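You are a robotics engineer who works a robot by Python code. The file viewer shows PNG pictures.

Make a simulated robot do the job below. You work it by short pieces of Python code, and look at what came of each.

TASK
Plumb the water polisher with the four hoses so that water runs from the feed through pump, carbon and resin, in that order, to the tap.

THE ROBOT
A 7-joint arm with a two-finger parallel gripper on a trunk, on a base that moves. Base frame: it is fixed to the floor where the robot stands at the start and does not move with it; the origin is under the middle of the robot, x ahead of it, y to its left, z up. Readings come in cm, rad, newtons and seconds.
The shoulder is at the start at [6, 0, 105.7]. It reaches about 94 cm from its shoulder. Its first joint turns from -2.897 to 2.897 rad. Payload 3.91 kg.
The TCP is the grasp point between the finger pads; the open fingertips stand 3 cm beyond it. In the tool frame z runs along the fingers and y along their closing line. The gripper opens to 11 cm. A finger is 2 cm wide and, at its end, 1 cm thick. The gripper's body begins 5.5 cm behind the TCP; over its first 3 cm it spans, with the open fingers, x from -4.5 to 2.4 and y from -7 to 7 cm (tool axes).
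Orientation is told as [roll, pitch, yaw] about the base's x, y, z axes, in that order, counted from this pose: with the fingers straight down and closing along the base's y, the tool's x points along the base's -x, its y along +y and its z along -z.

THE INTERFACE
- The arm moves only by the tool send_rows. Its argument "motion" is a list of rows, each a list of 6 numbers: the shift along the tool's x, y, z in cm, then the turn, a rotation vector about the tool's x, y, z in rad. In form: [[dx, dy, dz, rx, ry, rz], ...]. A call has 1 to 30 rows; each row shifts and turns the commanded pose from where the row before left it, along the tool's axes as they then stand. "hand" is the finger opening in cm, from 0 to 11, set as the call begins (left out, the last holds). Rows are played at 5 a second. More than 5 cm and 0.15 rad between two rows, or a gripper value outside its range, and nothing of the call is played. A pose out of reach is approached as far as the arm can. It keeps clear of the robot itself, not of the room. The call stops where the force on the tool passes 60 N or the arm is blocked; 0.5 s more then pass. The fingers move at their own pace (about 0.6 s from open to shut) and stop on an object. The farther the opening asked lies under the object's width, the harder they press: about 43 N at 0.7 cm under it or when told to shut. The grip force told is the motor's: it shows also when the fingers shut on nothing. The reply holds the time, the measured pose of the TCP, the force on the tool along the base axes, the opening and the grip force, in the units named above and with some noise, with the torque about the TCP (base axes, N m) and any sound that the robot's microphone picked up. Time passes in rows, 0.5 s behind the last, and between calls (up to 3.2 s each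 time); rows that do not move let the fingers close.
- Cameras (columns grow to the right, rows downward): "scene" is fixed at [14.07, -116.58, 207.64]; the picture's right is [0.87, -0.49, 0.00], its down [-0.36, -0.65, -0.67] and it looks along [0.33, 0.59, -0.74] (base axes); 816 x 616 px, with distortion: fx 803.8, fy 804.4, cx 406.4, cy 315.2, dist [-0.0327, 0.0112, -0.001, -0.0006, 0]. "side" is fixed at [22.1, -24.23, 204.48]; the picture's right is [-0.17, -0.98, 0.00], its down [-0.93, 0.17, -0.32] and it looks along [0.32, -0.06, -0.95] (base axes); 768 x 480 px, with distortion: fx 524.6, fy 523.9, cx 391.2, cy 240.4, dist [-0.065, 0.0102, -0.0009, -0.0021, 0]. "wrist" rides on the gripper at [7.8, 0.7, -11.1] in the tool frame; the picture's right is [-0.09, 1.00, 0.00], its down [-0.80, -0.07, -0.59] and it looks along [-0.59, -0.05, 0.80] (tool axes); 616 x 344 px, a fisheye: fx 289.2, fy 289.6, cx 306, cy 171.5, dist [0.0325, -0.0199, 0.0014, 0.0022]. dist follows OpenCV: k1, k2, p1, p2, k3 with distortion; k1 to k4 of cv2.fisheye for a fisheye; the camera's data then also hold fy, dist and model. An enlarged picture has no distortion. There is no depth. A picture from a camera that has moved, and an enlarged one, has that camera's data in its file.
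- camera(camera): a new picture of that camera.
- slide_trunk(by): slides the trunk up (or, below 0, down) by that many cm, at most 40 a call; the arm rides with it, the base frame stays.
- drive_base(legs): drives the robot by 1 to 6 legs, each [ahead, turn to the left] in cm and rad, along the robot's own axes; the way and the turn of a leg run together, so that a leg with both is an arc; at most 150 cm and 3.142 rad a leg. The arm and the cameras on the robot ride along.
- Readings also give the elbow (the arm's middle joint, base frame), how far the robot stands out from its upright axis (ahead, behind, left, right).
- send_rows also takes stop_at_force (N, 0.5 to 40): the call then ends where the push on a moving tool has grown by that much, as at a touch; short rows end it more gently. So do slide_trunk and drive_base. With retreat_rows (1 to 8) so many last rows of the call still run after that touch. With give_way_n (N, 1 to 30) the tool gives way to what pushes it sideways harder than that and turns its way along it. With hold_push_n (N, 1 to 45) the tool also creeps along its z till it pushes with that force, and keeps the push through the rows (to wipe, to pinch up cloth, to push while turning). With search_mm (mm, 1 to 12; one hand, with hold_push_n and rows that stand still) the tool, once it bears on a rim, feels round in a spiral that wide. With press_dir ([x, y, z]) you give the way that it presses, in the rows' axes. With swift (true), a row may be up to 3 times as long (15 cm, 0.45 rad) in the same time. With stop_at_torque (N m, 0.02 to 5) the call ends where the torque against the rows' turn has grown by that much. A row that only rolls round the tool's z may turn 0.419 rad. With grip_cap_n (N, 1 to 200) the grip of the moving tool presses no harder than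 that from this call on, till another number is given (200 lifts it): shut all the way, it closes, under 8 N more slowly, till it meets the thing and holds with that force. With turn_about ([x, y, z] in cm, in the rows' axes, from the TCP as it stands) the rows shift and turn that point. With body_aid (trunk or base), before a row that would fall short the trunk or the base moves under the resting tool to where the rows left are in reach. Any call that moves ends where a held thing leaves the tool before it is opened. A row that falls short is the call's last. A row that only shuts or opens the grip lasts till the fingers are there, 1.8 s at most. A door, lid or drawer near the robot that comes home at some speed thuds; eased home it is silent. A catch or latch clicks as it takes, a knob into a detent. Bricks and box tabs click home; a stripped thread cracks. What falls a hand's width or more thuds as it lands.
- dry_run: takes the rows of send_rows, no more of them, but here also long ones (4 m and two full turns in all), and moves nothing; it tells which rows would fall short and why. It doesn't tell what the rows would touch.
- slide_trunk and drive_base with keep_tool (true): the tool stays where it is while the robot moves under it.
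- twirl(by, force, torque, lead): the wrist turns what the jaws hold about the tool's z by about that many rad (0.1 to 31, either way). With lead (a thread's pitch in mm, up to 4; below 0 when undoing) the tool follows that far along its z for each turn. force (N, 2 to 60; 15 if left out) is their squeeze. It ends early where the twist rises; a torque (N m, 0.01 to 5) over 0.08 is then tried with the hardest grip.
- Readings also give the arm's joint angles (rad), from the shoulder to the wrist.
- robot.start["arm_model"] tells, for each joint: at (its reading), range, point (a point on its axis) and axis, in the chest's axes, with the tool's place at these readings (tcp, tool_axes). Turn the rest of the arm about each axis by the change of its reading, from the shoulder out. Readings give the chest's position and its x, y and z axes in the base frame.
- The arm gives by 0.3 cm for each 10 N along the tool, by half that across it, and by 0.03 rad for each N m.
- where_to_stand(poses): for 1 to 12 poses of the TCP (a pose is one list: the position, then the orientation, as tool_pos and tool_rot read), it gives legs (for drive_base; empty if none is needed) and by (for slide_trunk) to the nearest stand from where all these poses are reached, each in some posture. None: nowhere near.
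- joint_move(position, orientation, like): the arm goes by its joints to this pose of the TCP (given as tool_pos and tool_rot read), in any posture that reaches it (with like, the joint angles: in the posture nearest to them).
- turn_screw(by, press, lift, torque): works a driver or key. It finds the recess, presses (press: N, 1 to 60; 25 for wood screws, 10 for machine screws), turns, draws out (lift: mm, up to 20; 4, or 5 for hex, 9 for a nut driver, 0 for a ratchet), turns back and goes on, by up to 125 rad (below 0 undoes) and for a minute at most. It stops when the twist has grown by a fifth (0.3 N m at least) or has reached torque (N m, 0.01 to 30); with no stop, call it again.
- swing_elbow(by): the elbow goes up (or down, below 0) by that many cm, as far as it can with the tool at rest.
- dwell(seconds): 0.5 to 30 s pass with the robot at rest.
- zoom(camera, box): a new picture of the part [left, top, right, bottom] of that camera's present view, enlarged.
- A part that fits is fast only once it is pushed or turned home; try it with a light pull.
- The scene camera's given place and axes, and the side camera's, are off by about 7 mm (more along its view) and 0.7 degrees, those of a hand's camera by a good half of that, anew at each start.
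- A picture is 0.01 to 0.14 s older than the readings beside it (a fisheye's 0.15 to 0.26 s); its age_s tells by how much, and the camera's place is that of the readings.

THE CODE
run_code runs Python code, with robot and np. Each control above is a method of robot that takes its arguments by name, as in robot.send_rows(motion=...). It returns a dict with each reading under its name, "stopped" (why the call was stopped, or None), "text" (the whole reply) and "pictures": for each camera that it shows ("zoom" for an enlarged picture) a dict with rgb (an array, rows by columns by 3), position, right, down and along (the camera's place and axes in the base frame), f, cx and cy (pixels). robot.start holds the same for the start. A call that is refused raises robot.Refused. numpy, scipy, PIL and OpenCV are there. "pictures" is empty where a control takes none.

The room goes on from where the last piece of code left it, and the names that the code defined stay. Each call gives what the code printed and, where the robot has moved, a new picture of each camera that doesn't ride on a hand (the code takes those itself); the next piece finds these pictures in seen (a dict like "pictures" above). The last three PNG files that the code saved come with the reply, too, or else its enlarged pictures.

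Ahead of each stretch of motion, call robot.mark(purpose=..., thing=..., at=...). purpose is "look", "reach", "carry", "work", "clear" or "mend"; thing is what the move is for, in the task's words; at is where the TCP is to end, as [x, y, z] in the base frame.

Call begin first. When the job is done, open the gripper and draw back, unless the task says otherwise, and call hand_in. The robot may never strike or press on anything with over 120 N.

Request:
begin()

```text
The code runs in /workdir/runs/start0.
time: 0.0
tool_pos: [15.24, -29.4, 127.97]
tool_rot: [-0.001, 0.0, -0.002]
wrist_force: [-0.4, 0.3, 0.8]
moment: [-0.01, 0.0, -0.01]
gripper_width: 11.0
grasp_force: 0.0
joint angles: [0.213, -0.326, -0.761, 1.744, -0.223, 1.637, -0.963]
elbow: [-3.83, -0.64, 142.64]
trunk travel left (down, up): [-50.2, 10.8]
robot x, y, heading: [-0.07, 0.03, 0.001]
stands out: [25.0, 25.0, 25.8, 36.5]
chest position: [0.09, -0.05, 105.72]
chest axes: [[1.0, 0.0, 0.0], [0.0, 1.0, 0.0], [0.0, 0.0, 1.0]]
at 0 s; pictures: scene, side
```

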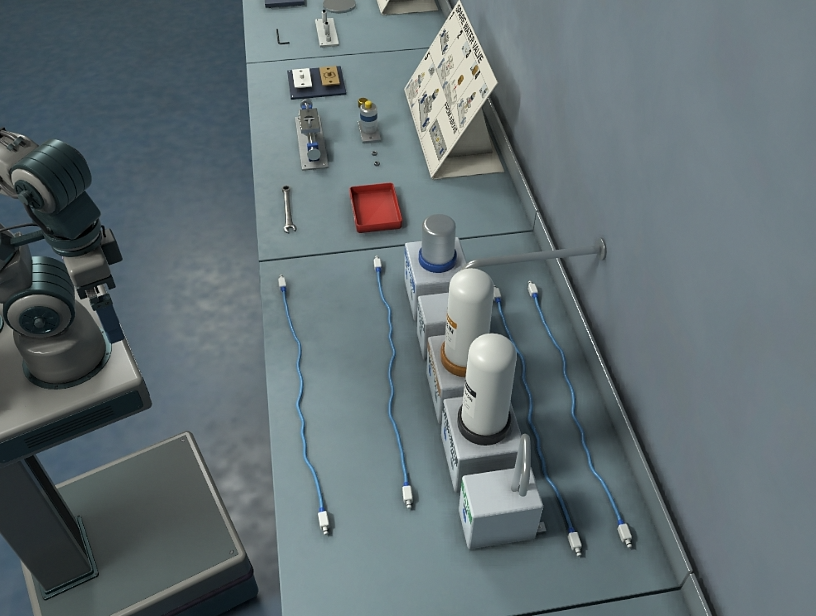

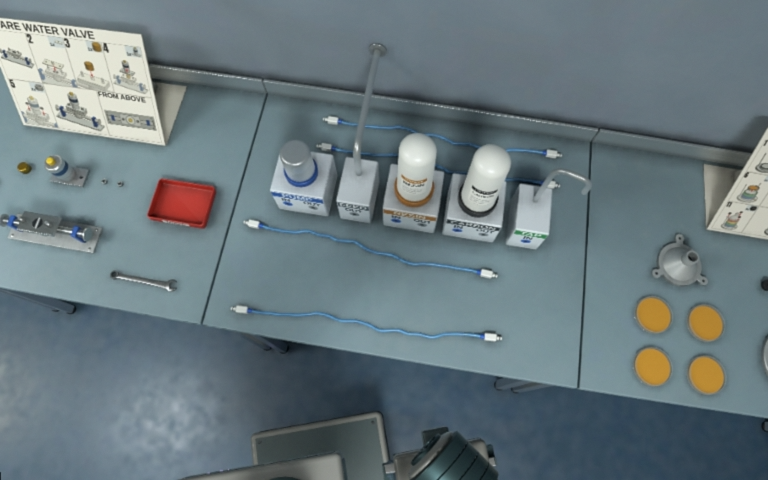

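```python
from PIL import Image
import cv2, json
print(robot.start.keys())
print({k:v for k,v in robot.start.items() if k not in('pictures','text')})
for k,p in robot.start['pictures'].items(): print(k,{a:b for a,b in p.items() if a!='rgb'})
def save(p,n): Image.fromarray(p['rgb'] if isinstance(p,dict) else p).save(n)
z1=robot.zoom(camera='side',box=[260,130,420,250])['pictures']['zoom']; save(z1,'z1.png')
z2=robot.zoom(camera='side',box=[410,140,570,260])['pictures']['zoom']; save(z2,'z2.png')
z3=robot.zoom(camera='scene',box=[370,220,650,570])['pictures']['zoom']; save(z3,'z3.png')
print({a:b for a,b in z1.items() if a!='rgb'},z1['rgb'].shape)
```

```text
dict_keys(['stopped', 'text', 'time', 'tool_pos', 'tool_rot', 'wrist_force', 'moment', 'gripper_width', 'grasp_force', 'joint angles', 'elbow', 'trunk travel left (down, up)', 'robot x, y, heading', 'stands out', 'chest position', 'chest axes', 'pictures', 'arm_model'])
{'stopped': None, 'time': 0.0, 'tool_pos': [15.24, -29.4, 127.97], 'tool_rot': [-0.001, 0.0, -0.002], 'wrist_force': [-0.4, 0.3, 0.8], 'moment': [-0.01, 0.0, -0.01], 'gripper_width': 11.0, 'grasp_force': 0.0, 'joint angles': [0.213, -0.326, -0.761, 1.744, -0.223, 1.637, -0.963], 'elbow': [-3.83, -0.64, 142.64], 'trunk travel left (down, up)': [-50.2, 10.8], 'robot x, y, heading': [-0.07, 0.03, 0.001], 'stands out': [25.0, 25.0, 25.8, 36.5], 'chest position': [0.09, -0.05, 105.72], 'chest axes': [[1.0, 0.0, 0.0], [0.0, 1.0, 0.0], [0.0, 0.0, 1.0]], 'arm_model': {'at': [0.21276, -0.3262, -0.76184, 1.74271, -0.2234, 1.63712, -0.96272], 'range': [[-2.86234, 2.86234], [-1.46608, 2.05949], [-2.56563, 2.56563], [0.03491, 2.56563], [-2.86234, 2.86234], [-2.00713, 2.00713], [-3.00197, 3.00197]], 'point': [[6.0, 0.0, -15.99], [6.0, 0.0, 0.01], [2.43, 0.77, 10.8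], [-3.92, -0.53, 36.88], [1.64, -9.98, 41.3], [15.21, -29.46, 42.88], [15.21, -29.46, 35.88]], 'axis': [[0.0, 0.0, -1.0], [0.2111, 0.9775, 0.0], [-0.3132, 0.0676, 0.9473], [0.7918, 0.5693, 0.2212], [0.5702, -0.8189, 0.0664], [0.8207, 0.5714, 0.0001], [0.0001, 0.0, -1.0]], 'slides': [False, False, False, False, False, False, False], 'tcp': [15.21, -29.46, 22.38], 'tool_axes': [[-1.0, -0.0002, -0.0001], [-0.0002, 1.0, 0.0], [0.0001, 0.0, -1.0]]}}
scene {'position': array([  14.07, -116.58,  207.64]), 'right': array([ 0.8738, -0.4862,  0.    ]), 'down': array([-0.3605, -0.6479, -0.671 ]), 'along': array([ 0.3263,  0.5864, -0.7414]), 'f': 803.8, 'cx': 406.4, 'cy': 315.2, 'fy': 804.4, 'dist': array([-0.0327,  0.0112, -0.001 , -0.0006,  0.    ]), 'model': 'radial', 'age_s': 0.117}
wrist {'position': array([  7.21, -28.7 , 139.18]), 'right': array([ 0.0876,  0.9961, -0.0012]), 'down': array([ 0.8012, -0.0697,  0.5943]), 'along': array([ 0.5919, -0.053 , -0.8042]), 'f': 289.2, 'cx': 306.0, 'cy': 171.5, 'fy': 289.6, 'dist': array([ 0.0325, -0.0199,  0.0014,  0.0022]), 'model': 'fisheye', 'age_s': 0.181}
side {'position': array([ 22.1 , -24.23, 204.48]), 'right': array([-0.1747, -0.9846,  0.    ]), 'down': array([-0.9325,  0.1655, -0.3209]), 'along': array([ 0.316 , -0.0561, -0.9471]), 'f': 524.6, 'cx': 391.2, 'cy': 240.4, 'fy': 523.9, 'dist': array([-0.065 ,  0.0102, -0.0009, -0.0021,  0.    ]), 'model': 'radial', 'age_s': 0.118}
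{'position': array([ 22.1 , -24.23, 204.48]), 'right': array([-0.1747, -0.9846,  0.    ]), 'down': array([-0.9325,  0.1655, -0.3209]), 'along': array([ 0.316 , -0.0561, -0.9471]), 'f': 2085.0, 'cx': 588.4, 'cy': 441.3, 'age_s': 0.118} (480, 768, 3)
at 0 s; pictures: z1.png, z2.png, z3.png
```

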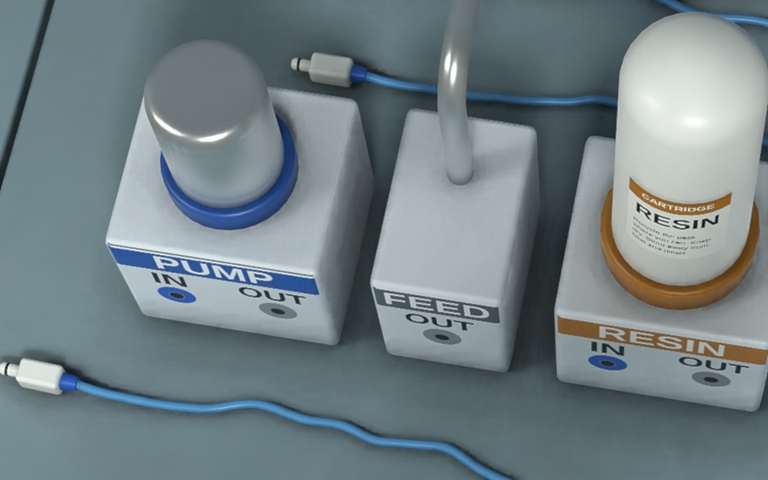

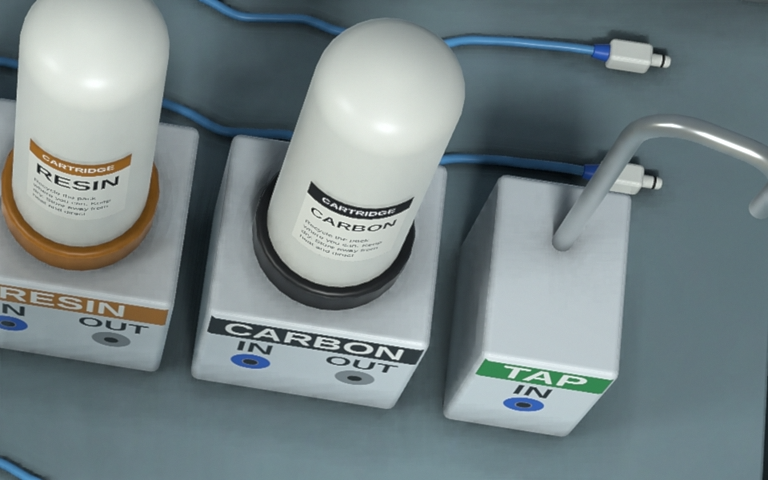

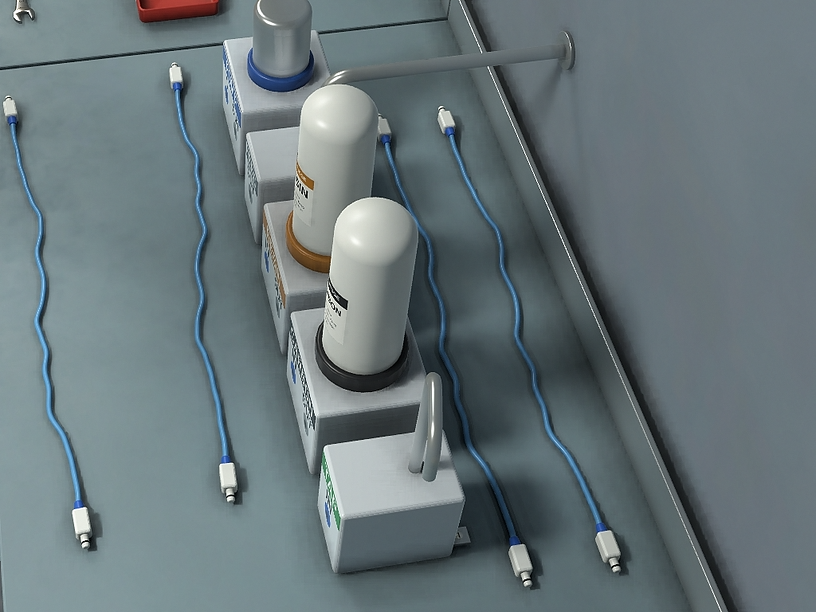

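```python
w0=robot.camera(camera='wrist')['pictures']['wrist']; save(w0,'w0.png')
z4=robot.zoom(camera='scene',box=[270,465,430,555])['pictures']['zoom']; save(z4,'z4.png')
z5=robot.zoom(camera='scene',box=[510,480,660,570])['pictures']['zoom']; save(z5,'z5.png')
```

```text
at 0 s; pictures: w0.png, z4.png, z5.png
```

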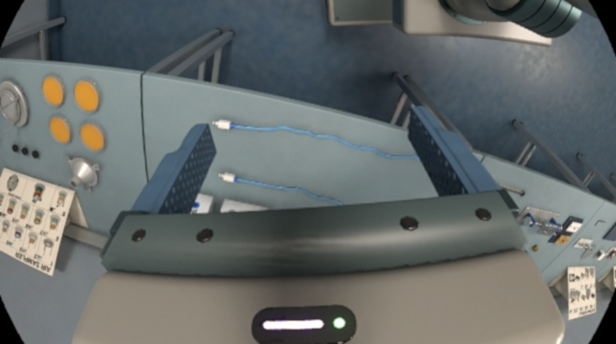

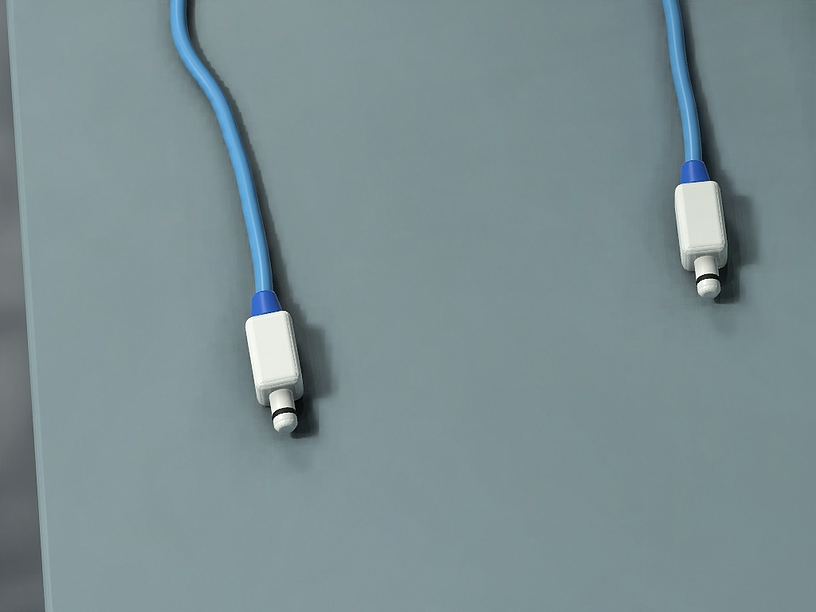

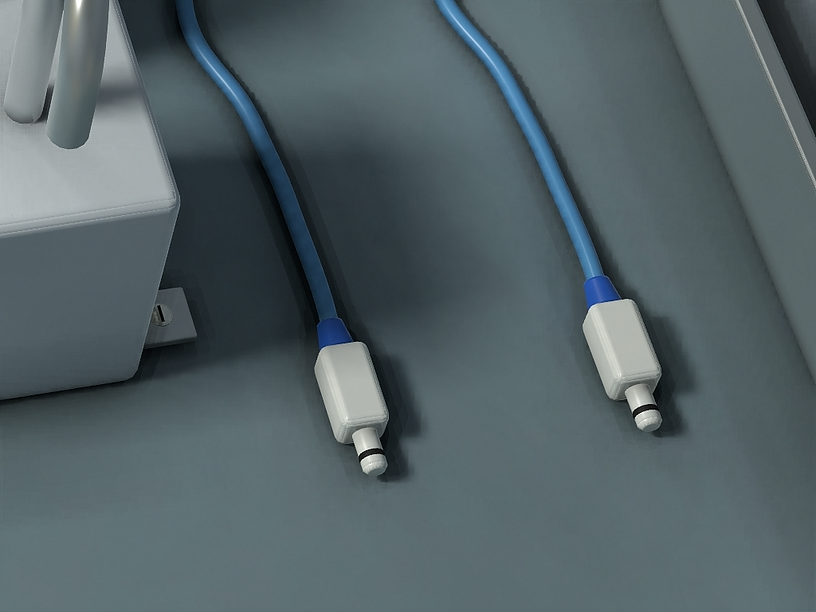

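```python
from scipy.spatial.transform import Rotation as Rot
from scipy.optimize import least_squares
def ray(p,u,v):
    f=p['f'];fy=p.get('fy',f)
    if 'dist' in p and p['dist'] is not None:
        K=np.array([[f,0,p['cx']],[0,fy,p['cy']],[0,0,1.]])
        pt=np.array([[[u,v]]],float)
        if p.get('model')=='fisheye': xy=cv2.fisheye.undistortPoints(pt,K,np.array(p['dist'],float))[0,0]
        else: xy=cv2.undistortPoints(pt,K,np.array(p['dist'],float))[0,0]
    else: xy=np.array([(u-p['cx'])/f,(v-p['cy'])/fy])
    d=xy[0]*np.array(p['right'])+xy[1]*np.array(p['down'])+np.array(p['along'])
    return np.array(p['position'],float),d/np.linalg.norm(d)
def proj(p,X):
    X=np.atleast_2d(np.array(X,float))-p['position']
    c=np.stack([X@p['right'],X@p['down'],X@p['along']],1)
    f=p['f'];fy=p.get('fy',f)
    K=np.array([[f,0,p['cx']],[0,fy,p['cy']],[0,0,1.]])
    if 'dist' in p:
        if p.get('model')=='fisheye': return cv2.fisheye.projectPoints(c[None],np.zeros(3),np.zeros(3),K,np.array(p['dist'],float))[0][0]
        return cv2.projectPoints(c,np.zeros(3),np.zeros(3),K,np.array(p['dist'],float))[0][:,0]
    return np.stack([c[:,0]/c[:,2]*f+p['cx'],c[:,1]/c[:,2]*fy+p['cy']],1)
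def tri(rays):
    A=np.zeros((3,3));b=np.zeros(3)
    for o,d in rays:
        M=np.eye(3)-np.outer(d,d);A+=M;b+=M@o
    X=np.linalg.solve(A,b)
    return X,[round(float(np.linalg.norm(np.cross(X-o,d))),2) for o,d in rays]
def onz(r,z): o,d=r; return o+d*(z-o[2])/d[2]
np.set_printoptions(precision=2,suppress=True,linewidth=160)
def zoom(cam,box,n=None):
    z=robot.zoom(camera=cam,box=[int(b) for b in box])['pictures']['zoom']
    if n: save(z,n)
    return z
Zs={}
Zs['side_L']=zoom('side',[200,210,360,330],'a.png')
Zs['side_R']=zoom('side',[440,250,600,350],'b.png')
Zs['side_BL']=zoom('side',[290,90,418,170],'c.png')
```

```text
at 0 s; pictures: a.png, b.png, c.png
```

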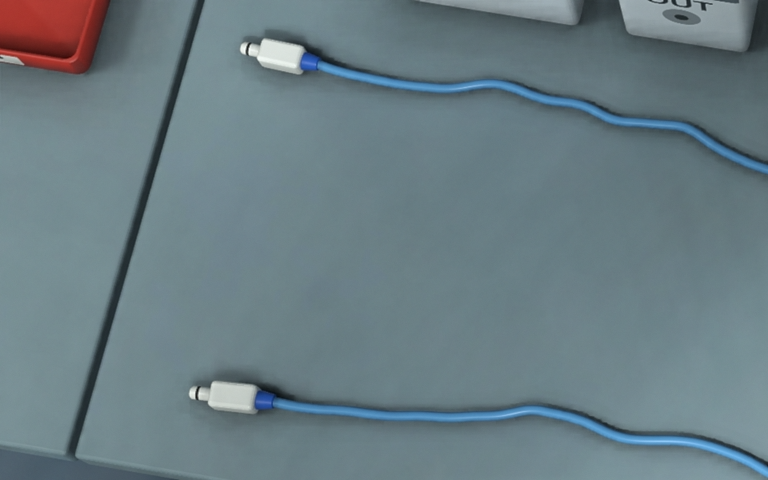

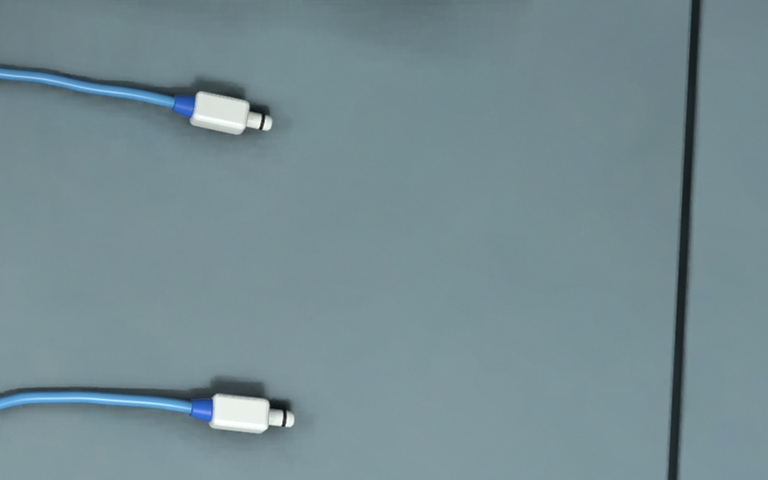

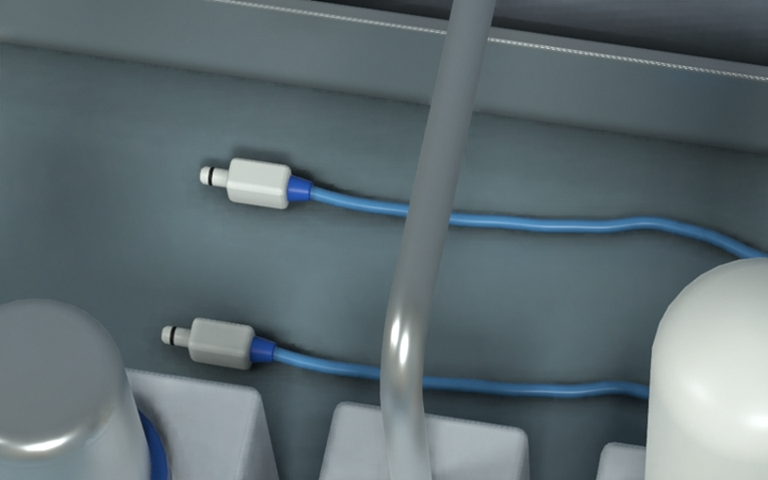

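```python
Zs['scene_L']=zoom('scene',[250,230,410,320],'a.png')
Zs['scene_BL']=zoom('scene',[440,235,620,330],'b.png')
Zs['scene_F']=zoom('scene',[395,330,555,560],'c.png')
Zs['scene_R']=z4; Zs['scene_BR']=z5; Zs['side_1']=z1; Zs['side_2']=z2; Zs['scene_all']=z3
```

```text
at 0 s; pictures: a.png, b.png, c.png
```

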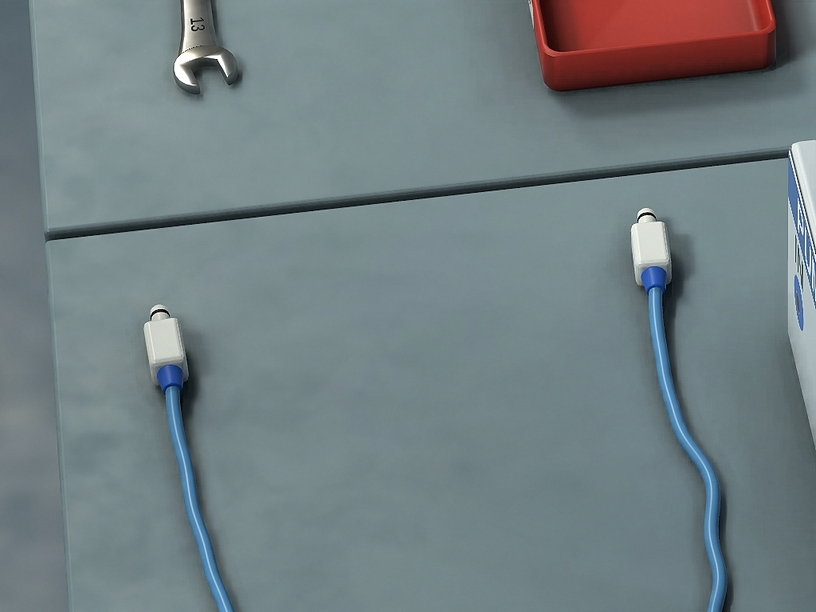

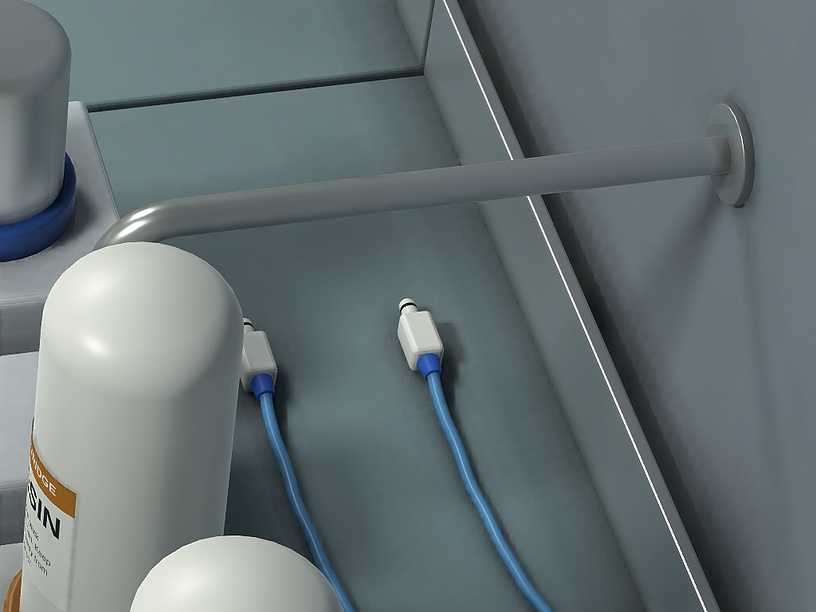

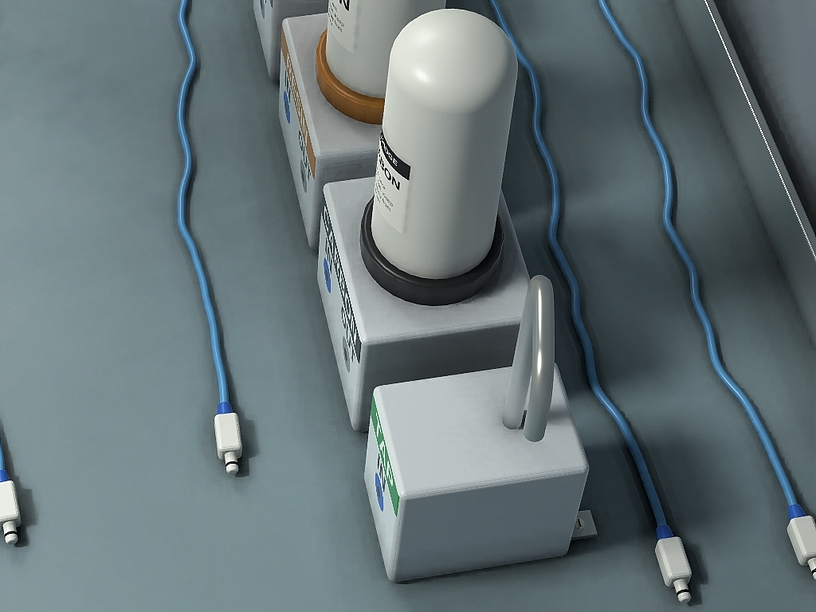

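```python
obs={
'AL_o':[('side_L',198,394),('scene_L',160,315)],'AL_b':[('side_L',274,402),('scene_L',172,388)],
'BL_o':[('side_L',248,49),('scene_L',646,218)],'BL_b':[('side_L',319,64),('scene_L',655,288)],
'AR_o':[('side_R',284,418),('scene_R',284,416)],'AR_b':[('side_R',191,408),('scene_R',263,296)],
'BR_o':[('side_R',263,122),('scene_R',707,282)],'BR_b':[('side_R',174,103),('scene_R',693,165)],
'DL_o':[('side_BL',210,176),('scene_BL',408,309)],'DL_b':[('side_BL',311,192),('scene_BL',433,373)],
'CL_b':[('side_BL',275,353),('scene_BL',265,394)],
'CR_o':[('side_2',654,182),('scene_BR',372,458)],'CR_b':[('side_2',584,171),('scene_BR',329,324)],
'DR_o':[('side_2',661,61),('scene_BR',646,414)],'DR_b':[('side_2',594,50),('scene_BR',595,281)],
'tap_in':[('side_2',523,404),('scene_F',379,492)],
'carb_in':[('side_2',250,361),('scene_F',327,276)],
'carb_out':[('side_2',354,378),('scene_F',346,357)],
'res_in':[('side_1',607,363),('scene_F',287,107)],
'pump_in':[('side_1',177,295),('scene_L',799,303)],
'tap_TFR':[('side_2',616,368),('scene_F',397,496)],
'tap_TFL':[('side_2',482,348),('scene_F',373,388)],
'tap_BFR':[('side_2',567,436),('scene_F',392,583)],
'tap_TBR':[('side_2',630,195),('scene_F',588,468)],
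'carb_TFR':[('side_2',429,337),('scene_F',363,339)],
'carb_TFL':[('side_2',213,306),('scene_F',324,185)],
}
P={}
for k,o in obs.items():
    X,e=tri([ray(Zs[a],u,v) for a,u,v in o]);P[k]=X;print(k,X,e)
```

```text
AL_o [52.54  9.27 78.97] [0.8, 0.8]
AL_b [51.19  4.71 79.12] [0.81, 0.81]
BL_o [74.28  4.22 79.2 ] [0.9, 0.9]
BL_b [72.38 -0.22 79.47] [0.87, 0.87]
AR_o [ 34.35 -52.69  79.63] [0.71, 0.71]
AR_b [ 35.65 -48.21  79.59] [0.72, 0.72]
BR_o [ 49.41 -55.26  79.71] [0.75, 0.75]
BR_b [ 51.25 -50.94  79.64] [0.75, 0.75]
DL_o [100.49 -19.84  79.41] [0.94, 0.94]
DL_b [ 98.75 -24.27  79.71] [0.87, 0.87]
CL_b [ 90.86 -21.49  79.7 ] [0.88, 0.88]
CR_o [ 70.25 -77.25  79.74] [0.78, 0.78]
CR_b [ 71.81 -72.91  79.8 ] [0.76, 0.76]
DR_o [ 78.84 -80.22  79.58] [0.78, 0.78]
DR_b [ 80.27 -75.88  79.88] [0.79, 0.79]
tap_in [ 55.64 -63.49  83.9 ] [0.76, 0.76]
carb_in [ 61.3  -47.64  83.76] [0.81, 0.81]
carb_out [ 59.14 -53.75  83.6 ] [0.81, 0.81]
res_in [ 66.39 -33.35  83.68] [0.8, 0.8]
pump_in [75.55 -7.68 83.52] [0.87, 0.87]
tap_TFR [ 54.57 -67.12  90.68] [1.09, 1.09]
tap_TFL [ 57.3  -59.88  90.32] [1.04, 1.04]
tap_BFR [ 54.52 -67.3   79.  ] [0.71, 0.71]
tap_TBR [ 65.54 -71.08  90.36] [0.75, 0.75]
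carb_TFR [ 58.36 -56.82  90.92] [0.99, 0.99]
carb_TFL [ 62.61 -44.91  90.47] [1.01, 1.01]
at 0 s; pictures: none, as the robot has not moved
```

```python
Zs['scene_hand']=zoom('scene',[0,130,240,360],'a.png')
Zs['scene_base']=zoom('scene',[0,300,400,616],'b.png')
Zs['side_base']=zoom('side',[220,280,560,480],'c.png')
```

```text
at 0 s; pictures: a.png, b.png, c.png
```

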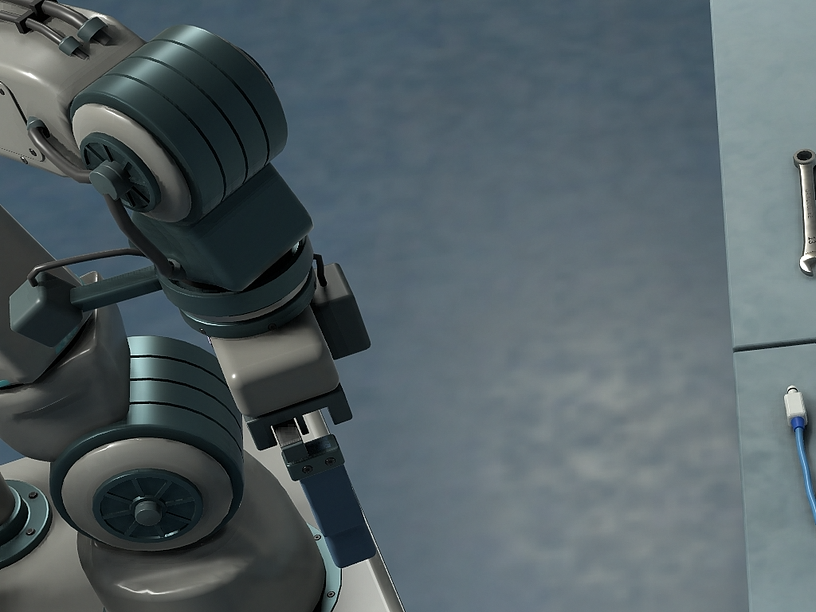

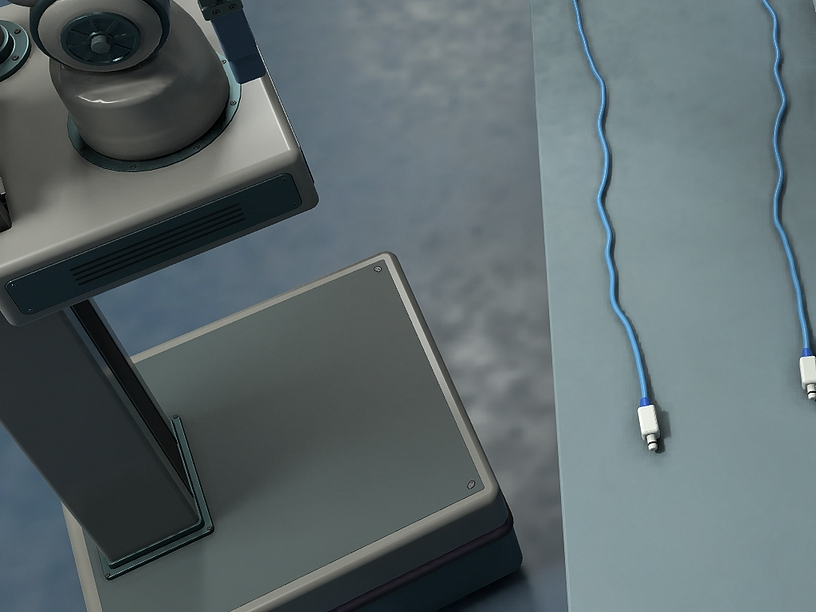

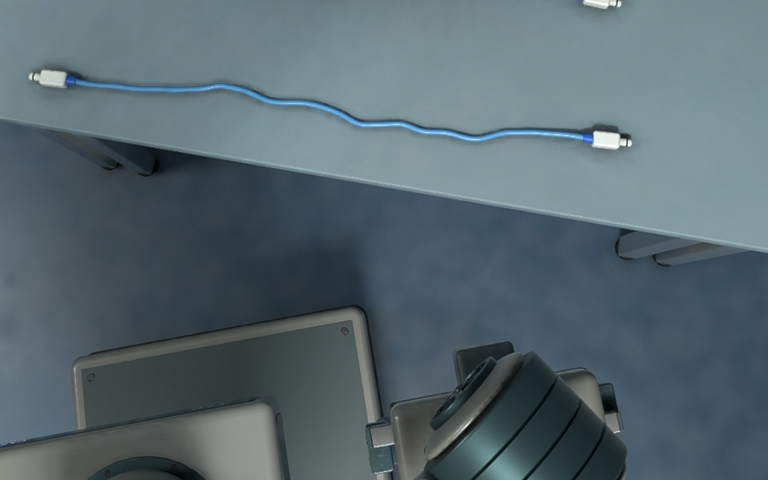

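```python
SC=robot.start['pictures']['scene'];SD=robot.start['pictures']['side']
Zs['scene']=SC;Zs['side']=SD;Zs['w0']=w0
th=-np.arctan2(19.91,55.81)
N=np.array([np.cos(th),np.sin(th),0]);V=np.array([-np.sin(th),np.cos(th),0]);Z=np.array([0,0,1.])
def uv(X): X=np.array(X);return np.stack([X@N,X@V,X@Z],-1)
def xyz(u,v,z): return u*N+v*V+z*Z
for k in P: print(k,uv(P[k]))
def T(name,*o):
    X,e=tri([ray(Zs[a],u,v) for a,u,v in o]);print(name,'xyz',X,'uv',uv(X),e);return X
T('base FR',('scene_base',497,490),('side_base',362,308))
T('base FL',('scene_base',390,253),('side_base',73,359))
T('plat FR',('scene_base',303,155),('side_base',270,402))
T('edge seam L',('scene_L',47,240),('side_L',73,457))
for n,(u,v) in {'legL':(148,165),'legL2':(108,160),'legR':(628,247),'legR2':(663,256)}.items(): print(n,uv(onz(ray(Zs['side_base'],u,v),0)))
for n,(u,v) in {'edgeR':(578,387),'backR':(592,141),'backL':(267,93)}.items(): print(n,uv(onz(ray(SD,u,v),78.6)))
T('wall flange',('scene',601,249),('side',377,49))
T('carbon top',('scene',491,351),('side',491,160))
T('resin top',('scene',470,284),('side',417,150))
T('pump top',('scene',439,225),('side',295,153))
T('spout base',('scene_F',513,423),('side_2',563,243))
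T('spout tip',('scene_F',534,434),('side_2',758,213))
T('spout top',('scene_F',541,281),('side_2',670,124))
T('feed bend',('scene_BL',150,220),('side_BL',400,350))
T('carb TBR',('scene_F',533,318),('side_2',448,170))
o,d=ray(Zs['scene_base'],318,202)
for z in (74,76,78,80,82): print(z,onz((o,d),z))
```

```text
AL_o [46.37 26.38 78.97]
AL_b [46.63 21.64 79.12]
BL_o [68.54 28.93 79.2 ]
BL_b [68.25 24.11 79.47]
AR_o [ 50.05 -38.09  79.63]
AR_b [ 49.78 -33.43  79.59]
BR_o [ 65.11 -35.45  79.71]
BR_b [ 65.39 -30.76  79.64]
DL_o [101.32  15.08  79.41]
DL_b [101.17  10.32  79.71]
CL_b [92.8  10.29 79.7 ]
CR_o [ 92.12 -49.15  79.74]
CR_b [ 92.14 -44.54  79.8 ]
DR_o [101.21 -49.07  79.58]
DR_b [101.1  -44.5   79.88]
tap_in [ 73.74 -41.1   83.9 ]
carb_in [ 73.74 -24.28  83.76]
carb_out [ 73.76 -30.75  83.6 ]
res_in [73.74 -9.1  83.68]
pump_in [73.74 18.15 83.52]
tap_TFR [ 73.95 -44.88  90.68]
tap_TFL [ 74.09 -37.14  90.32]
tap_BFR [ 73.97 -45.07  79.  ]
tap_TBR [ 85.61 -44.92  90.36]
carb_TFR [ 74.06 -33.91  90.92]
carb_TFL [ 74.06 -21.26  90.47]
base FR xyz [ 23.15 -21.03  23.92] uv [ 28.87 -12.03  23.92] [0.87, 0.87]
base FL xyz [23.38 22.55 20.45] uv [14.44 29.1  20.45] [1.09, 1.09]
plat FR xyz [ 16.13 -12.3   87.69] uv [19.33 -6.17 87.69] [0.5, 0.5]
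edge seam L xyz [50.3  17.43 77.72] uv [41.52 33.32 77.72] [0.79, 0.79]
legL [46.88 29.46  0.  ]
legL2 [46.56 36.52  0.  ]
legR [ 47.04 -54.24   0.  ]
legR2 [ 46.55 -60.24   0.  ]
edgeR [ 42.43 -57.64  78.6 ]
backR [108.63 -57.94  78.6 ]
backL [108.56  33.53  78.6 ]
wall flange xyz [103.3  -35.37 101.47] uv [109.18   1.39 101.47] [1.02, 1.02]
carbon top xyz [ 65.88 -52.41 110.22] uv [ 79.66 -27.23 110.22] [0.89, 0.89]
resin top xyz [ 70.77 -38.24 110.17] uv [ 79.5  -12.24 110.17] [0.79, 0.79]
pump top xyz [ 80.08 -12.87  99.97] uv [79.75 14.78 99.97] [0.86, 0.86]
spout base xyz [ 63.23 -66.29  90.4 ] uv [ 81.83 -41.19  90.4 ] [0.72, 0.72]
spout tip xyz [ 58.79 -72.59 102.42] uv [ 79.77 -48.62 102.42] [0.61, 0.61]
spout top xyz [ 62.42 -67.05 107.73] uv [ 81.32 -42.18 107.73] [0.64, 0.64]
feed bend xyz [ 79.01 -26.57 100.83] uv [ 83.34   1.52 100.83] [0.31, 0.31]
carb TBR xyz [ 68.79 -60.62  90.6 ] uv [ 85.16 -33.98  90.6 ] [0.89, 0.89]
74 [15.36 -7.26 74.  ]
76 [15.34 -8.9  76.  ]
78 [ 15.33 -10.53  78.  ]
80 [ 15.31 -12.17  80.  ]
82 [ 15.29 -13.8   82.  ]
at 0 s; pictures: none, as the robot has not moved
```

```python
Zs['w0_a']=zoom('wrist',[130,60,330,220],'a.png')
Zs['w0_b']=zoom('wrist',[350,70,550,220],'b.png')
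Zs['side_far']=zoom('side',[560,220,768,410],'c.png')
for k in('w0_a','w0_b'): print({a:b for a,b in Zs[k].items() if a!='rgb'},Zs[k]['rgb'].shape)
```

```text
{'position': array([  7.21, -28.7 , 139.18]), 'right': array([ 0.09,  1.  , -0.  ]), 'down': array([ 0.8 , -0.07,  0.59]), 'along': array([ 0.59, -0.05, -0.8 ]), 'f': 754.7, 'cx': 550.1, 'cy': 409.7, 'age_s': 0.181} (616, 616, 3)
{'position': array([  7.21, -28.7 , 139.18]), 'right': array([ 0.09,  1.  , -0.  ]), 'down': array([ 0.8 , -0.07,  0.59]), 'along': array([ 0.59, -0.05, -0.8 ]), 'f': 609.8, 'cx': -93.9, 'cy': 387.9, 'age_s': 0.181} (616, 616, 3)
at 0 s; pictures: a.png, b.png, c.png
```

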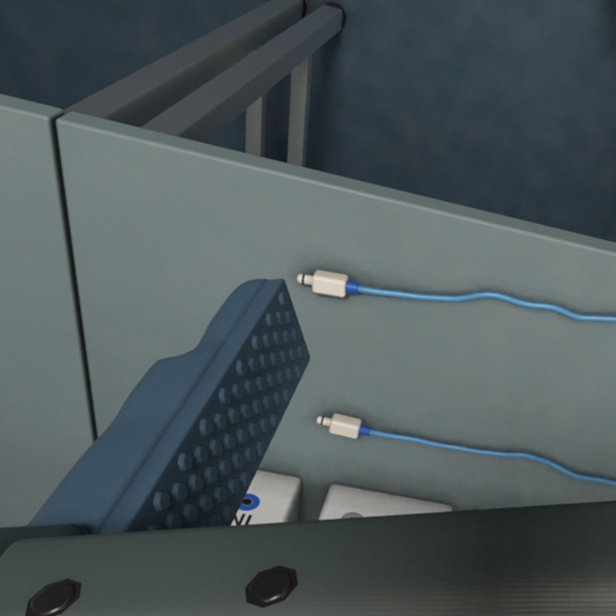

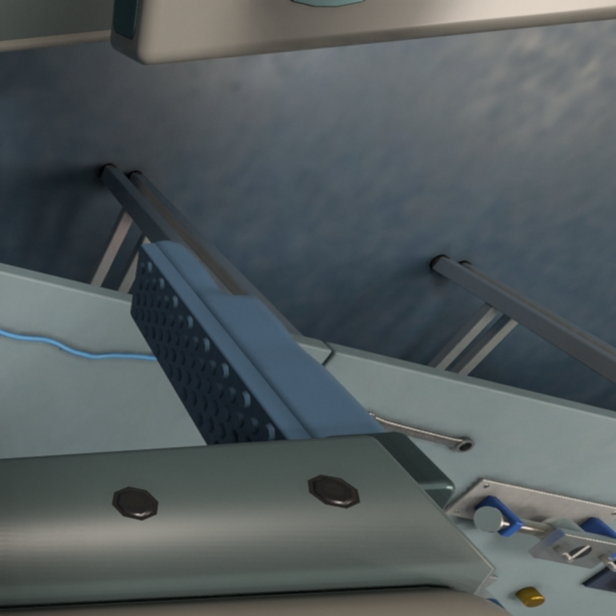

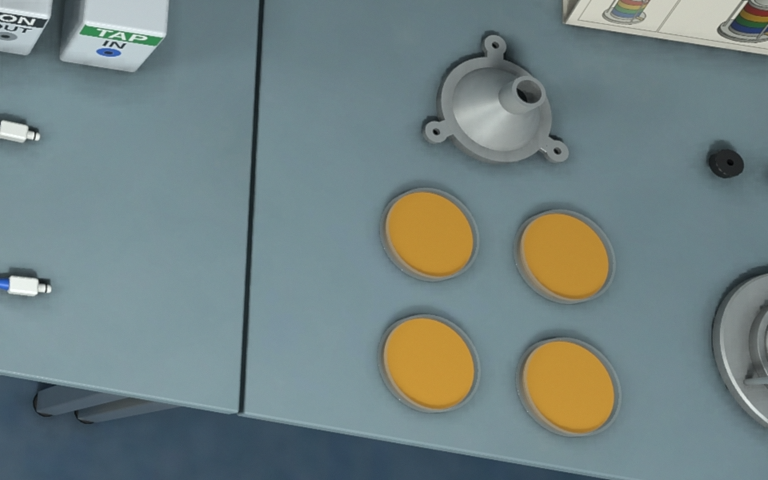

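```python
R0=np.diag([-1.,1,-1])
def Rof(rpy): return Rot.from_euler('xyz',rpy).as_matrix()@R0
def rpy_of(R): return Rot.from_matrix(R@R0.T).as_euler('xyz')
S0=robot.start
Rt=Rof(S0['tool_rot']);pt=np.array(S0['tool_pos'])
w=S0['pictures']['wrist']
print(Rt.T@(w['position']-pt),[Rt.T@w[a] for a in('right','down','along')])
obs['AR_o'].append(('w0_a',304,279));obs['AR_b'].append(('w0_a',358,288))
obs['BR_o'].append(('w0_a',323,421));obs['BR_b'].append(('w0_a',370,431))
obs['tap_in'].append(('w0_a',247,501))
obs['seamR']=[('w0_a',59,117),('side_far',241,412)]
obs['seamL']=[('w0_b',330,346),('scene_L',47,240),('side_L',73,457)]
obs['wrench_ring']=[('w0_b',466,444),('scene_hand',805,158),('side',115,274)]
for k in ['tap_TFR','tap_TFL','tap_BFR','tap_TBR','carb_TFR','carb_TFL']: obs.pop(k)
# tool-fixed points: (picture,u,v,tool xyz)
toolobs=[('w0_a',284,279,[1,-5.5,3]),('w0_a',310,359,[-1,-5.5,3]),('w0_b',140,246,[1,5.5,3]),('w0_b',131,313,[-1,5.5,3])]
for a,u,v,q in toolobs: print(proj(Zs[a],pt+Rt@np.array(q)),u,v)
for q in ([1,-6.5,3],[-1,-6.5,3],[-1,-5.5,3]): print(proj(Zs['scene_hand'],pt+Rt@np.array(q)))
for k in('AR_o','BR_o','tap_in','seamR','seamL','wrench_ring'): T(k,*obs[k])
for n,(u,v) in {'dish1':(380,235),'dish2':(378,362),'funnel':(424,131)}.items(): print(n,uv(onz(ray(Zs['side_far'],u,v),79.5)))
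```

```text
[  8.03   0.67 -11.21] [array([-0.09,  1.  ,  0.  ]), array([-0.8 , -0.07, -0.59]), array([-0.59, -0.05,  0.8 ])]
[[287.02 296.5 ]] 284 279
[[312.8  375.11]] 310 359
[[121.25 263.06]] 140 246
[[112.15 331.13]] 131 313
[[359.12 553.44]]
[[397.65 539.12]]
[[392.17 526.34]]
AR_o xyz [ 34.5  -52.65  79.96] uv [ 50.19 -38.    79.96] [0.52, 0.92, 0.42]
BR_o xyz [ 49.56 -55.15  80.09] uv [ 65.21 -35.29  80.09] [0.53, 1.01, 0.54]
tap_in xyz [ 55.73 -63.39  84.27] uv [ 73.79 -40.98  84.27] [0.57, 0.98, 0.44]
seamR xyz [ 20.5  -68.81  77.72] uv [ 42.43 -57.92  77.72] [0.04, 0.04]
seamL xyz [50.25 17.42 78.06] uv [41.47 33.29 78.06] [0.34, 0.84, 0.78]
wrench_ring xyz [65.93 37.85 79.72] uv [49.38 57.8  79.72] [0.81, 1.18, 1.03]
dish1 [ 61.52 -70.09  79.5 ]
dish2 [ 49.06 -70.11  79.5 ]
funnel [ 73.06 -74.34  79.5 ]
at 0 s; pictures: none, as the robot has not moved
```

```python
r=robot.camera(camera='wrist');print(r['text']);print({k:v for k,v in r.items() if k not in('pictures','text')})
CAM={'scene':np.zeros(6),'side':np.zeros(6),'wrist':np.zeros(6)}
def camname(a): return 'scene' if a.startswith('scene') else 'side' if a.startswith('side') else 'wrist'
def corr(p,c):
    A=np.stack([p['right'],p['down'],p['along']],1)
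    U,_,Vt=np.linalg.svd(A);A=U@Vt
    q=dict(p);q['position']=np.array(p['position'])+A@c[:3]
    B=A@Rot.from_rotvec(c[3:]).as_matrix()
    q['right'],q['down'],q['along']=B.T
    return q
def C(a,cam=None): return corr(Zs[a],(cam or CAM)[camname(a)])
TP={'w0_a':(pt,Rt),'w0_b':(pt,Rt),'scene_hand':(pt,Rt)}
toolobs2=toolobs+[('scene_hand',336,567,[1,-6.4,3]),('scene_hand',376,556,[-1,-6.4,3])]
def BA(verbose=True):
    keys=list(obs)
    X0=np.concatenate([CAM['scene'],CAM['side'],CAM['wrist']]+[tri([ray(C(a),u,v) for a,u,v in obs[k]])[0] for k in keys])
    names={a for k in keys for a,_,_ in obs[k]}|{t[0] for t in toolobs2}
    def res(x,show=False):
        cam={'scene':x[:6],'side':x[6:12],'wrist':x[12:18]}
        cc={a:C(a,cam) for a in names}
        out=[x[:3]/.45,x[3:6]/.008,x[6:9]/.45,x[9:12]/.008,x[12:15]/.27,x[15:18]/.005]
        for i,k in enumerate(keys):
            X=x[18+3*i:21+3*i]
            for a,u,v in obs[k]:
                p=cc[a];dist=np.linalg.norm(X-p['position'])
                e=(proj(p,X)[0]-[u,v])*dist/p['f']
                s=np.hypot(.05 if not k.startswith(('seam','wrench')) else .2,1.0*dist/p['f'])
                out.append(e/s)
                if show and np.linalg.norm(e)>.15: print('  res',k,a,e)
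        for a,u,v,q in toolobs2:
            p=cc[a];X=TP[a][0]+TP[a][1]@np.array(q);dist=np.linalg.norm(X-p['position'])
            e=(proj(p,X)[0]-[u,v])*dist/p['f'];out.append(e/(.1 if camname(a)=='wrist' else .2))
            if show: print('  tool',a,e)
        return np.concatenate(out)
    s=least_squares(res,X0,loss='soft_l1',x_scale='jac')
    CAM['scene'],CAM['side'],CAM['wrist']=s.x[:6],s.x[6:12],s.x[12:18]
    for i,k in enumerate(keys): P[k]=s.x[18+3*i:21+3*i]
    if verbose:
        res(s.x,True)
        for k,c in CAM.items(): print(k,c[:3],np.degrees(c[3:]))
        for k in keys: print(k,P[k],uv(P[k]))
BA()
```

```text
taken
{'stopped': None, 'taken': ''}
  res seamR side_far [-0.16 -0.12]
  res seamL w0_b [0.22 0.15]
  res seamL scene_L [0.03 0.28]
  res wrench_ring w0_b [-0.21  0.  ]
  res wrench_ring side [-0.16  0.21]
  tool w0_a [ 0.01 -0.03]
  tool w0_a [0.05 0.04]
  tool w0_b [-0.03 -0.07]
  tool w0_b [-0.07  0.08]
  tool scene_hand [0.05 0.03]
  tool scene_hand [-0.02 -0.15]
scene [ 0.53 -0.31  0.02] [ 0.31  0.25 -0.18]
side [0.11 0.12 0.22] [ 0.1  -0.02 -0.06]
wrist [-0.14  0.27  0.67] [-0.12 -0.21  0.25]
AL_o [53.12  8.76 80.28] [47.08 26.1  80.28]
AL_b [51.78  4.26 80.39] [47.34 21.41 80.39]
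BL_o [74.78  3.88 80.34] [69.13 28.79 80.34]
BL_b [72.91 -0.52 80.58] [68.84 24.   80.58]
AR_o [ 35.13 -52.65  80.45] [ 50.78 -37.78  80.45]
AR_b [ 36.42 -48.21  80.46] [ 50.5  -33.17  80.46]
BR_o [ 50.14 -55.2   80.5 ] [ 65.78 -35.14  80.5 ]
BR_b [ 51.96 -50.91  80.44] [ 66.04 -30.49  80.44]
DL_o [101.06 -19.93  80.33] [101.88  15.18  80.33]
DL_b [ 99.32 -24.35  80.62] [101.72  10.43  80.62]
CL_b [ 91.42 -21.59  80.63] [93.36 10.38 80.63]
CR_o [ 70.94 -77.12  80.45] [ 92.73 -48.8   80.45]
CR_b [ 72.5  -72.8   80.53] [ 92.74 -44.21  80.53]
DR_o [ 79.52 -80.1   80.3 ] [101.81 -48.72  80.3 ]
DR_b [ 80.93 -75.77  80.61] [101.69 -44.17  80.61]
tap_in [ 56.33 -63.42  84.61] [ 74.36 -40.8   84.61]
carb_in [ 61.96 -47.63  84.57] [ 74.36 -24.04  84.57]
carb_out [ 59.82 -53.71  84.37] [ 74.39 -30.49  84.37]
res_in [ 67.   -33.42  84.56] [74.34 -8.96 84.56]
pump_in [76.08 -7.91 84.54] [74.31 18.12 84.54]
seamR [ 20.8  -68.61  78.21] [ 42.64 -57.63  78.21]
seamL [50.92 16.93 78.64] [42.28 33.06 78.64]
wrench_ring [66.65 37.48 80.18] [50.19 57.7  80.18]
at 0 s; pictures: none, as the robot has not moved
```

```python
from scipy.interpolate import CubicSpline, PchipInterpolator
from scipy.spatial.transform import Slerp, RotationSpline
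TILT=np.radians(30)
def Rg(yaw,tilt=TILT):
    d=np.array([np.cos(yaw),np.sin(yaw),0])
    z=-np.cos(tilt)*Z+np.sin(tilt)*d; x=-(np.cos(tilt)*d+np.sin(tilt)*Z)
    return np.stack([x,np.cross(z,x),z],1)
ST={'r':S0,'p':pt.copy(),'R':Rt.copy()}
def meas(r=None):
    r=r or ST['r'];return np.array(r['tool_pos'],float),Rof(r['tool_rot'])
def rows_from(poses,p,R):
    out=[]
    for p2,R2 in poses:
        out.append(list(R.T@(p2-p))+list(Rot.from_matrix(R.T@R2).as_rotvec()));p,R=p2,R2
    return [[float(a) for a in r] for r in out]
def plan(wps,vmax=4.0,wmax=0.13,ease=True,start=None,nmin=2):
    p0,R0_=start or (ST['p'],ST['R'])
    ps=np.array([p0]+[w[0] for w in wps]);Rs=Rot.from_matrix([R0_]+[w[1] for w in wps])
    seg=np.maximum(np.linalg.norm(np.diff(ps,axis=0),axis=1)/vmax,(Rs[:-1].inv()*Rs[1:]).magnitude()/wmax)+1e-6
    t=np.r_[0,np.cumsum(seg)]
    tt=np.linspace(0,t[-1],600)
    if len(wps)>1:
        fp=PchipInterpolator(t,np.array([uv(q) for q in ps]));fP=lambda s:fp(s)@np.stack([N,V,Z])
        rel=np.unwrap((Rs*Rot.from_matrix(R0.T)).as_euler('xyz'),axis=0);fr=PchipInterpolator(t,rel)
        fR=lambda s:Rot.from_euler('xyz',fr(s))*Rot.from_matrix(R0)
    else:
        fP=lambda s:ps[0]+np.outer(np.array(s)/t[-1],ps[1]-ps[0])
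        rel=np.unwrap((Rs*Rot.from_matrix(R0.T)).as_euler('xyz'),axis=0)
        fR=lambda s:Rot.from_euler('xyz',rel[0]+np.outer(np.array(s)/t[-1],rel[1]-rel[0]))*Rot.from_matrix(R0)
    Pp=fP(tt);RR=fR(tt)
    c=np.r_[0,np.cumsum(np.maximum(np.linalg.norm(np.diff(Pp,axis=0),axis=1)/vmax,(RR[:-1].inv()*RR[1:]).magnitude()/wmax)+1e-9)]
    n=max(nmin,int(np.ceil(c[-1])))
    while True:
        k=np.arange(n);wt=np.minimum(1,np.minimum((k+1)/2.5,(n-k)/3.0)) if ease else np.ones(n)
        if wt.max()/wt.sum()*c[-1]<=1.0: break
        n+=1
    s=np.interp(np.cumsum(wt)/wt.sum()*c[-1],c,tt)
    return list(zip(fP(s),fR(s).as_matrix()))
def show(r):
    p,R=meas(r)
    print('t',r['time'],'stop:',r['stopped'],'| uv',uv(p),'rpy',np.degrees(r['tool_rot']),'F',r['wrist_force'],'M',r['moment'],'w',r['gripper_width'],r['grasp_force'])
    print('   q',r['joint angles'],'elbow',uv(r['elbow']),'err',uv(p-ST['p']),np.degrees(Rot.from_matrix(R@ST['R'].T).as_rotvec()),'trunk',r['trunk travel left (down, up)'], {k:v for k,v in r.items() if 'sound' in k})
def run(poses,quiet=False,**kw):
    for i in range(0,len(poses),30):
        ch=poses[i:i+30]
        r=robot.send_rows(motion=rows_from(ch,ST['p'],ST['R']),**kw);ST['r']=r
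        if r['stopped']: ST['p'],ST['R']=meas(r)
        else: ST['p'],ST['R']=ch[-1]
        if not quiet: show(r)
        if r['stopped']: print(r['text']);break
    return r
def dry(poses):
    return robot.dry_run(motion=rows_from(poses[:30],ST['p'],ST['R']))
def mark(purpose,thing,at): robot.mark(purpose=purpose,thing=thing,at=[round(float(a),1) for a in at])
def plugpose(k):
    o,b=P[k+'_o'],P[k+'_b'];d=o-b
    return o+.47*(b-o),np.arctan2(d[1],d[0])
c,yaw=plugpose('BR');R=Rg(yaw);g=c-3*R[:,2]
pre=g-11*R[:,2]
print(uv(g),uv(pre),np.degrees(yaw-th))
poses=plan([(pre+xyz(-8,3,12),Rg(yaw+.3,TILT*.85)),(pre,R)]);print(len(poses))
print(dry(poses))
```

```text
[ 65.99 -31.46  83.07] [ 66.3  -25.97  92.6 ] -93.25601046025496
19
{'stopped': None, 'text': 'every row is in reach', 'every row is in reach': '', 'pictures': {}}
at 0 s; pictures: scene, side
```

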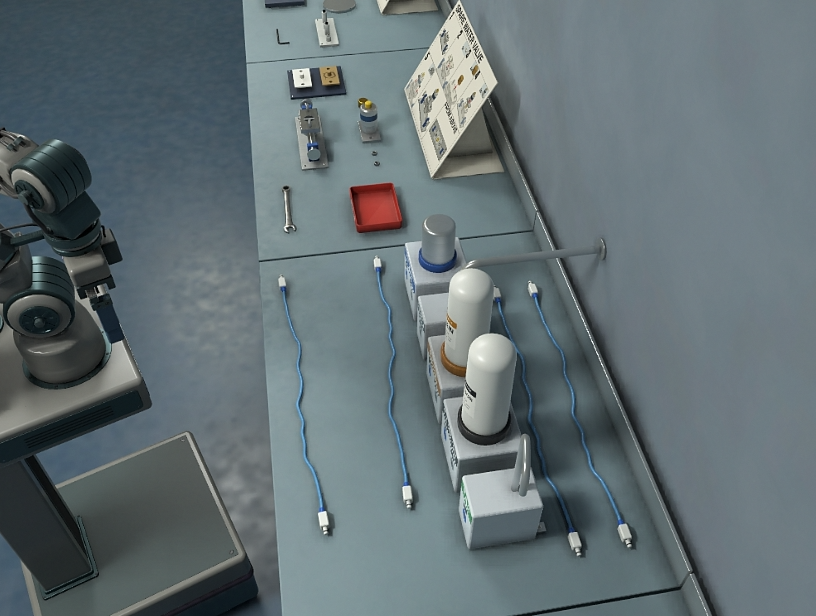

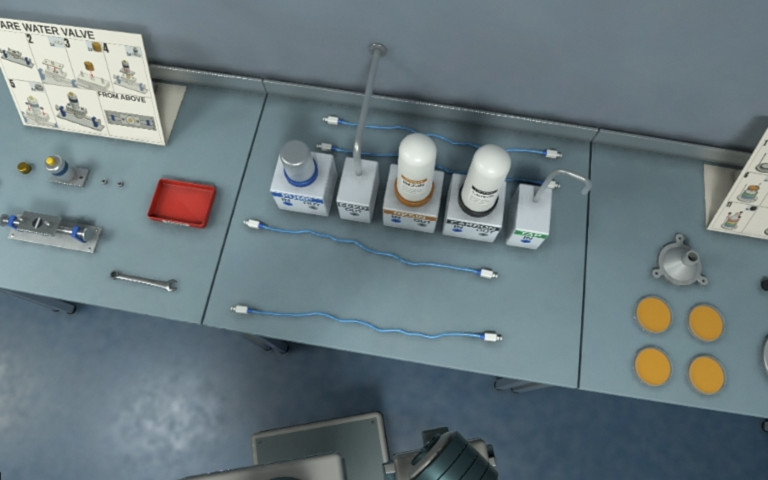

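```python
mark('reach','hose for pump out to carbon in, right plug',g)
mid=(xyz(48,-23.5,108),Rg(th-np.radians(35),np.radians(24)))
poses=plan([mid],vmax=4.2);print(len(poses))
r=run(poses,hand=4.6);print(r['text'])
def wshot(name,box=None,fn=None):
    p=zoom('wrist',box) if box is not None else robot.camera(camera='wrist')['pictures']['wrist']
    Zs[name]=p;TP[name]=(ST['p'].copy(),ST['R'].copy())
    if fn: save(p,fn)
    return p
w=wshot('w1',fn='a.png')
pm,Rm=meas();print(Rm.T@(w['position']-pm),ST['R'].T@(w['position']-ST['p']))
```

```text
10
t 2.5 stop: None | uv [ 47.87 -23.52 108.01] rpy [  0.06 -24.01 -54.83] F [-0.1, 0.4, -0.1] M [-0.02, -0.01, 0.02] w 4.61 0.0
   q [0.195, 0.209, -0.763, 1.988, 0.234, 0.59, -0.129] elbow [ 16.54   0.94 142.32] err [-0.13 -0.02  0.01] [ 0.02 -0.05 -0.18] trunk [-50.2, 10.8] {}
time: 2.5
tool_pos: [37.18, -38.24, 108.01]
tool_rot: [0.001, -0.419, -0.957]
wrist_force: [-0.1, 0.4, -0.1]
moment: [-0.02, -0.01, 0.02]
gripper_width: 4.61
grasp_force: 0.0
joint angles: [0.195, 0.209, -0.763, 1.988, 0.234, 0.59, -0.129]
elbow: [15.89, -4.67, 142.32]
joints allow a turn about the tool's z of: [3.84, -3.142]
trunk travel left (down, up): [-50.2, 10.8]
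robot x, y, heading: [-0.07, 0.03, 0.001]
stands out: [41.8, 25.0, 25.8, 41.9]
chest position: [0.08, -0.05, 105.72]
chest axes: [[1.0, 0.0, 0.0001], [0.0, 1.0, 0.0], [-0.0001, 0.0, 1.0]]
[  7.82   0.68 -11.14] [  7.9    0.61 -11.19]
at 3 s; pictures: scene, side, a.png
```

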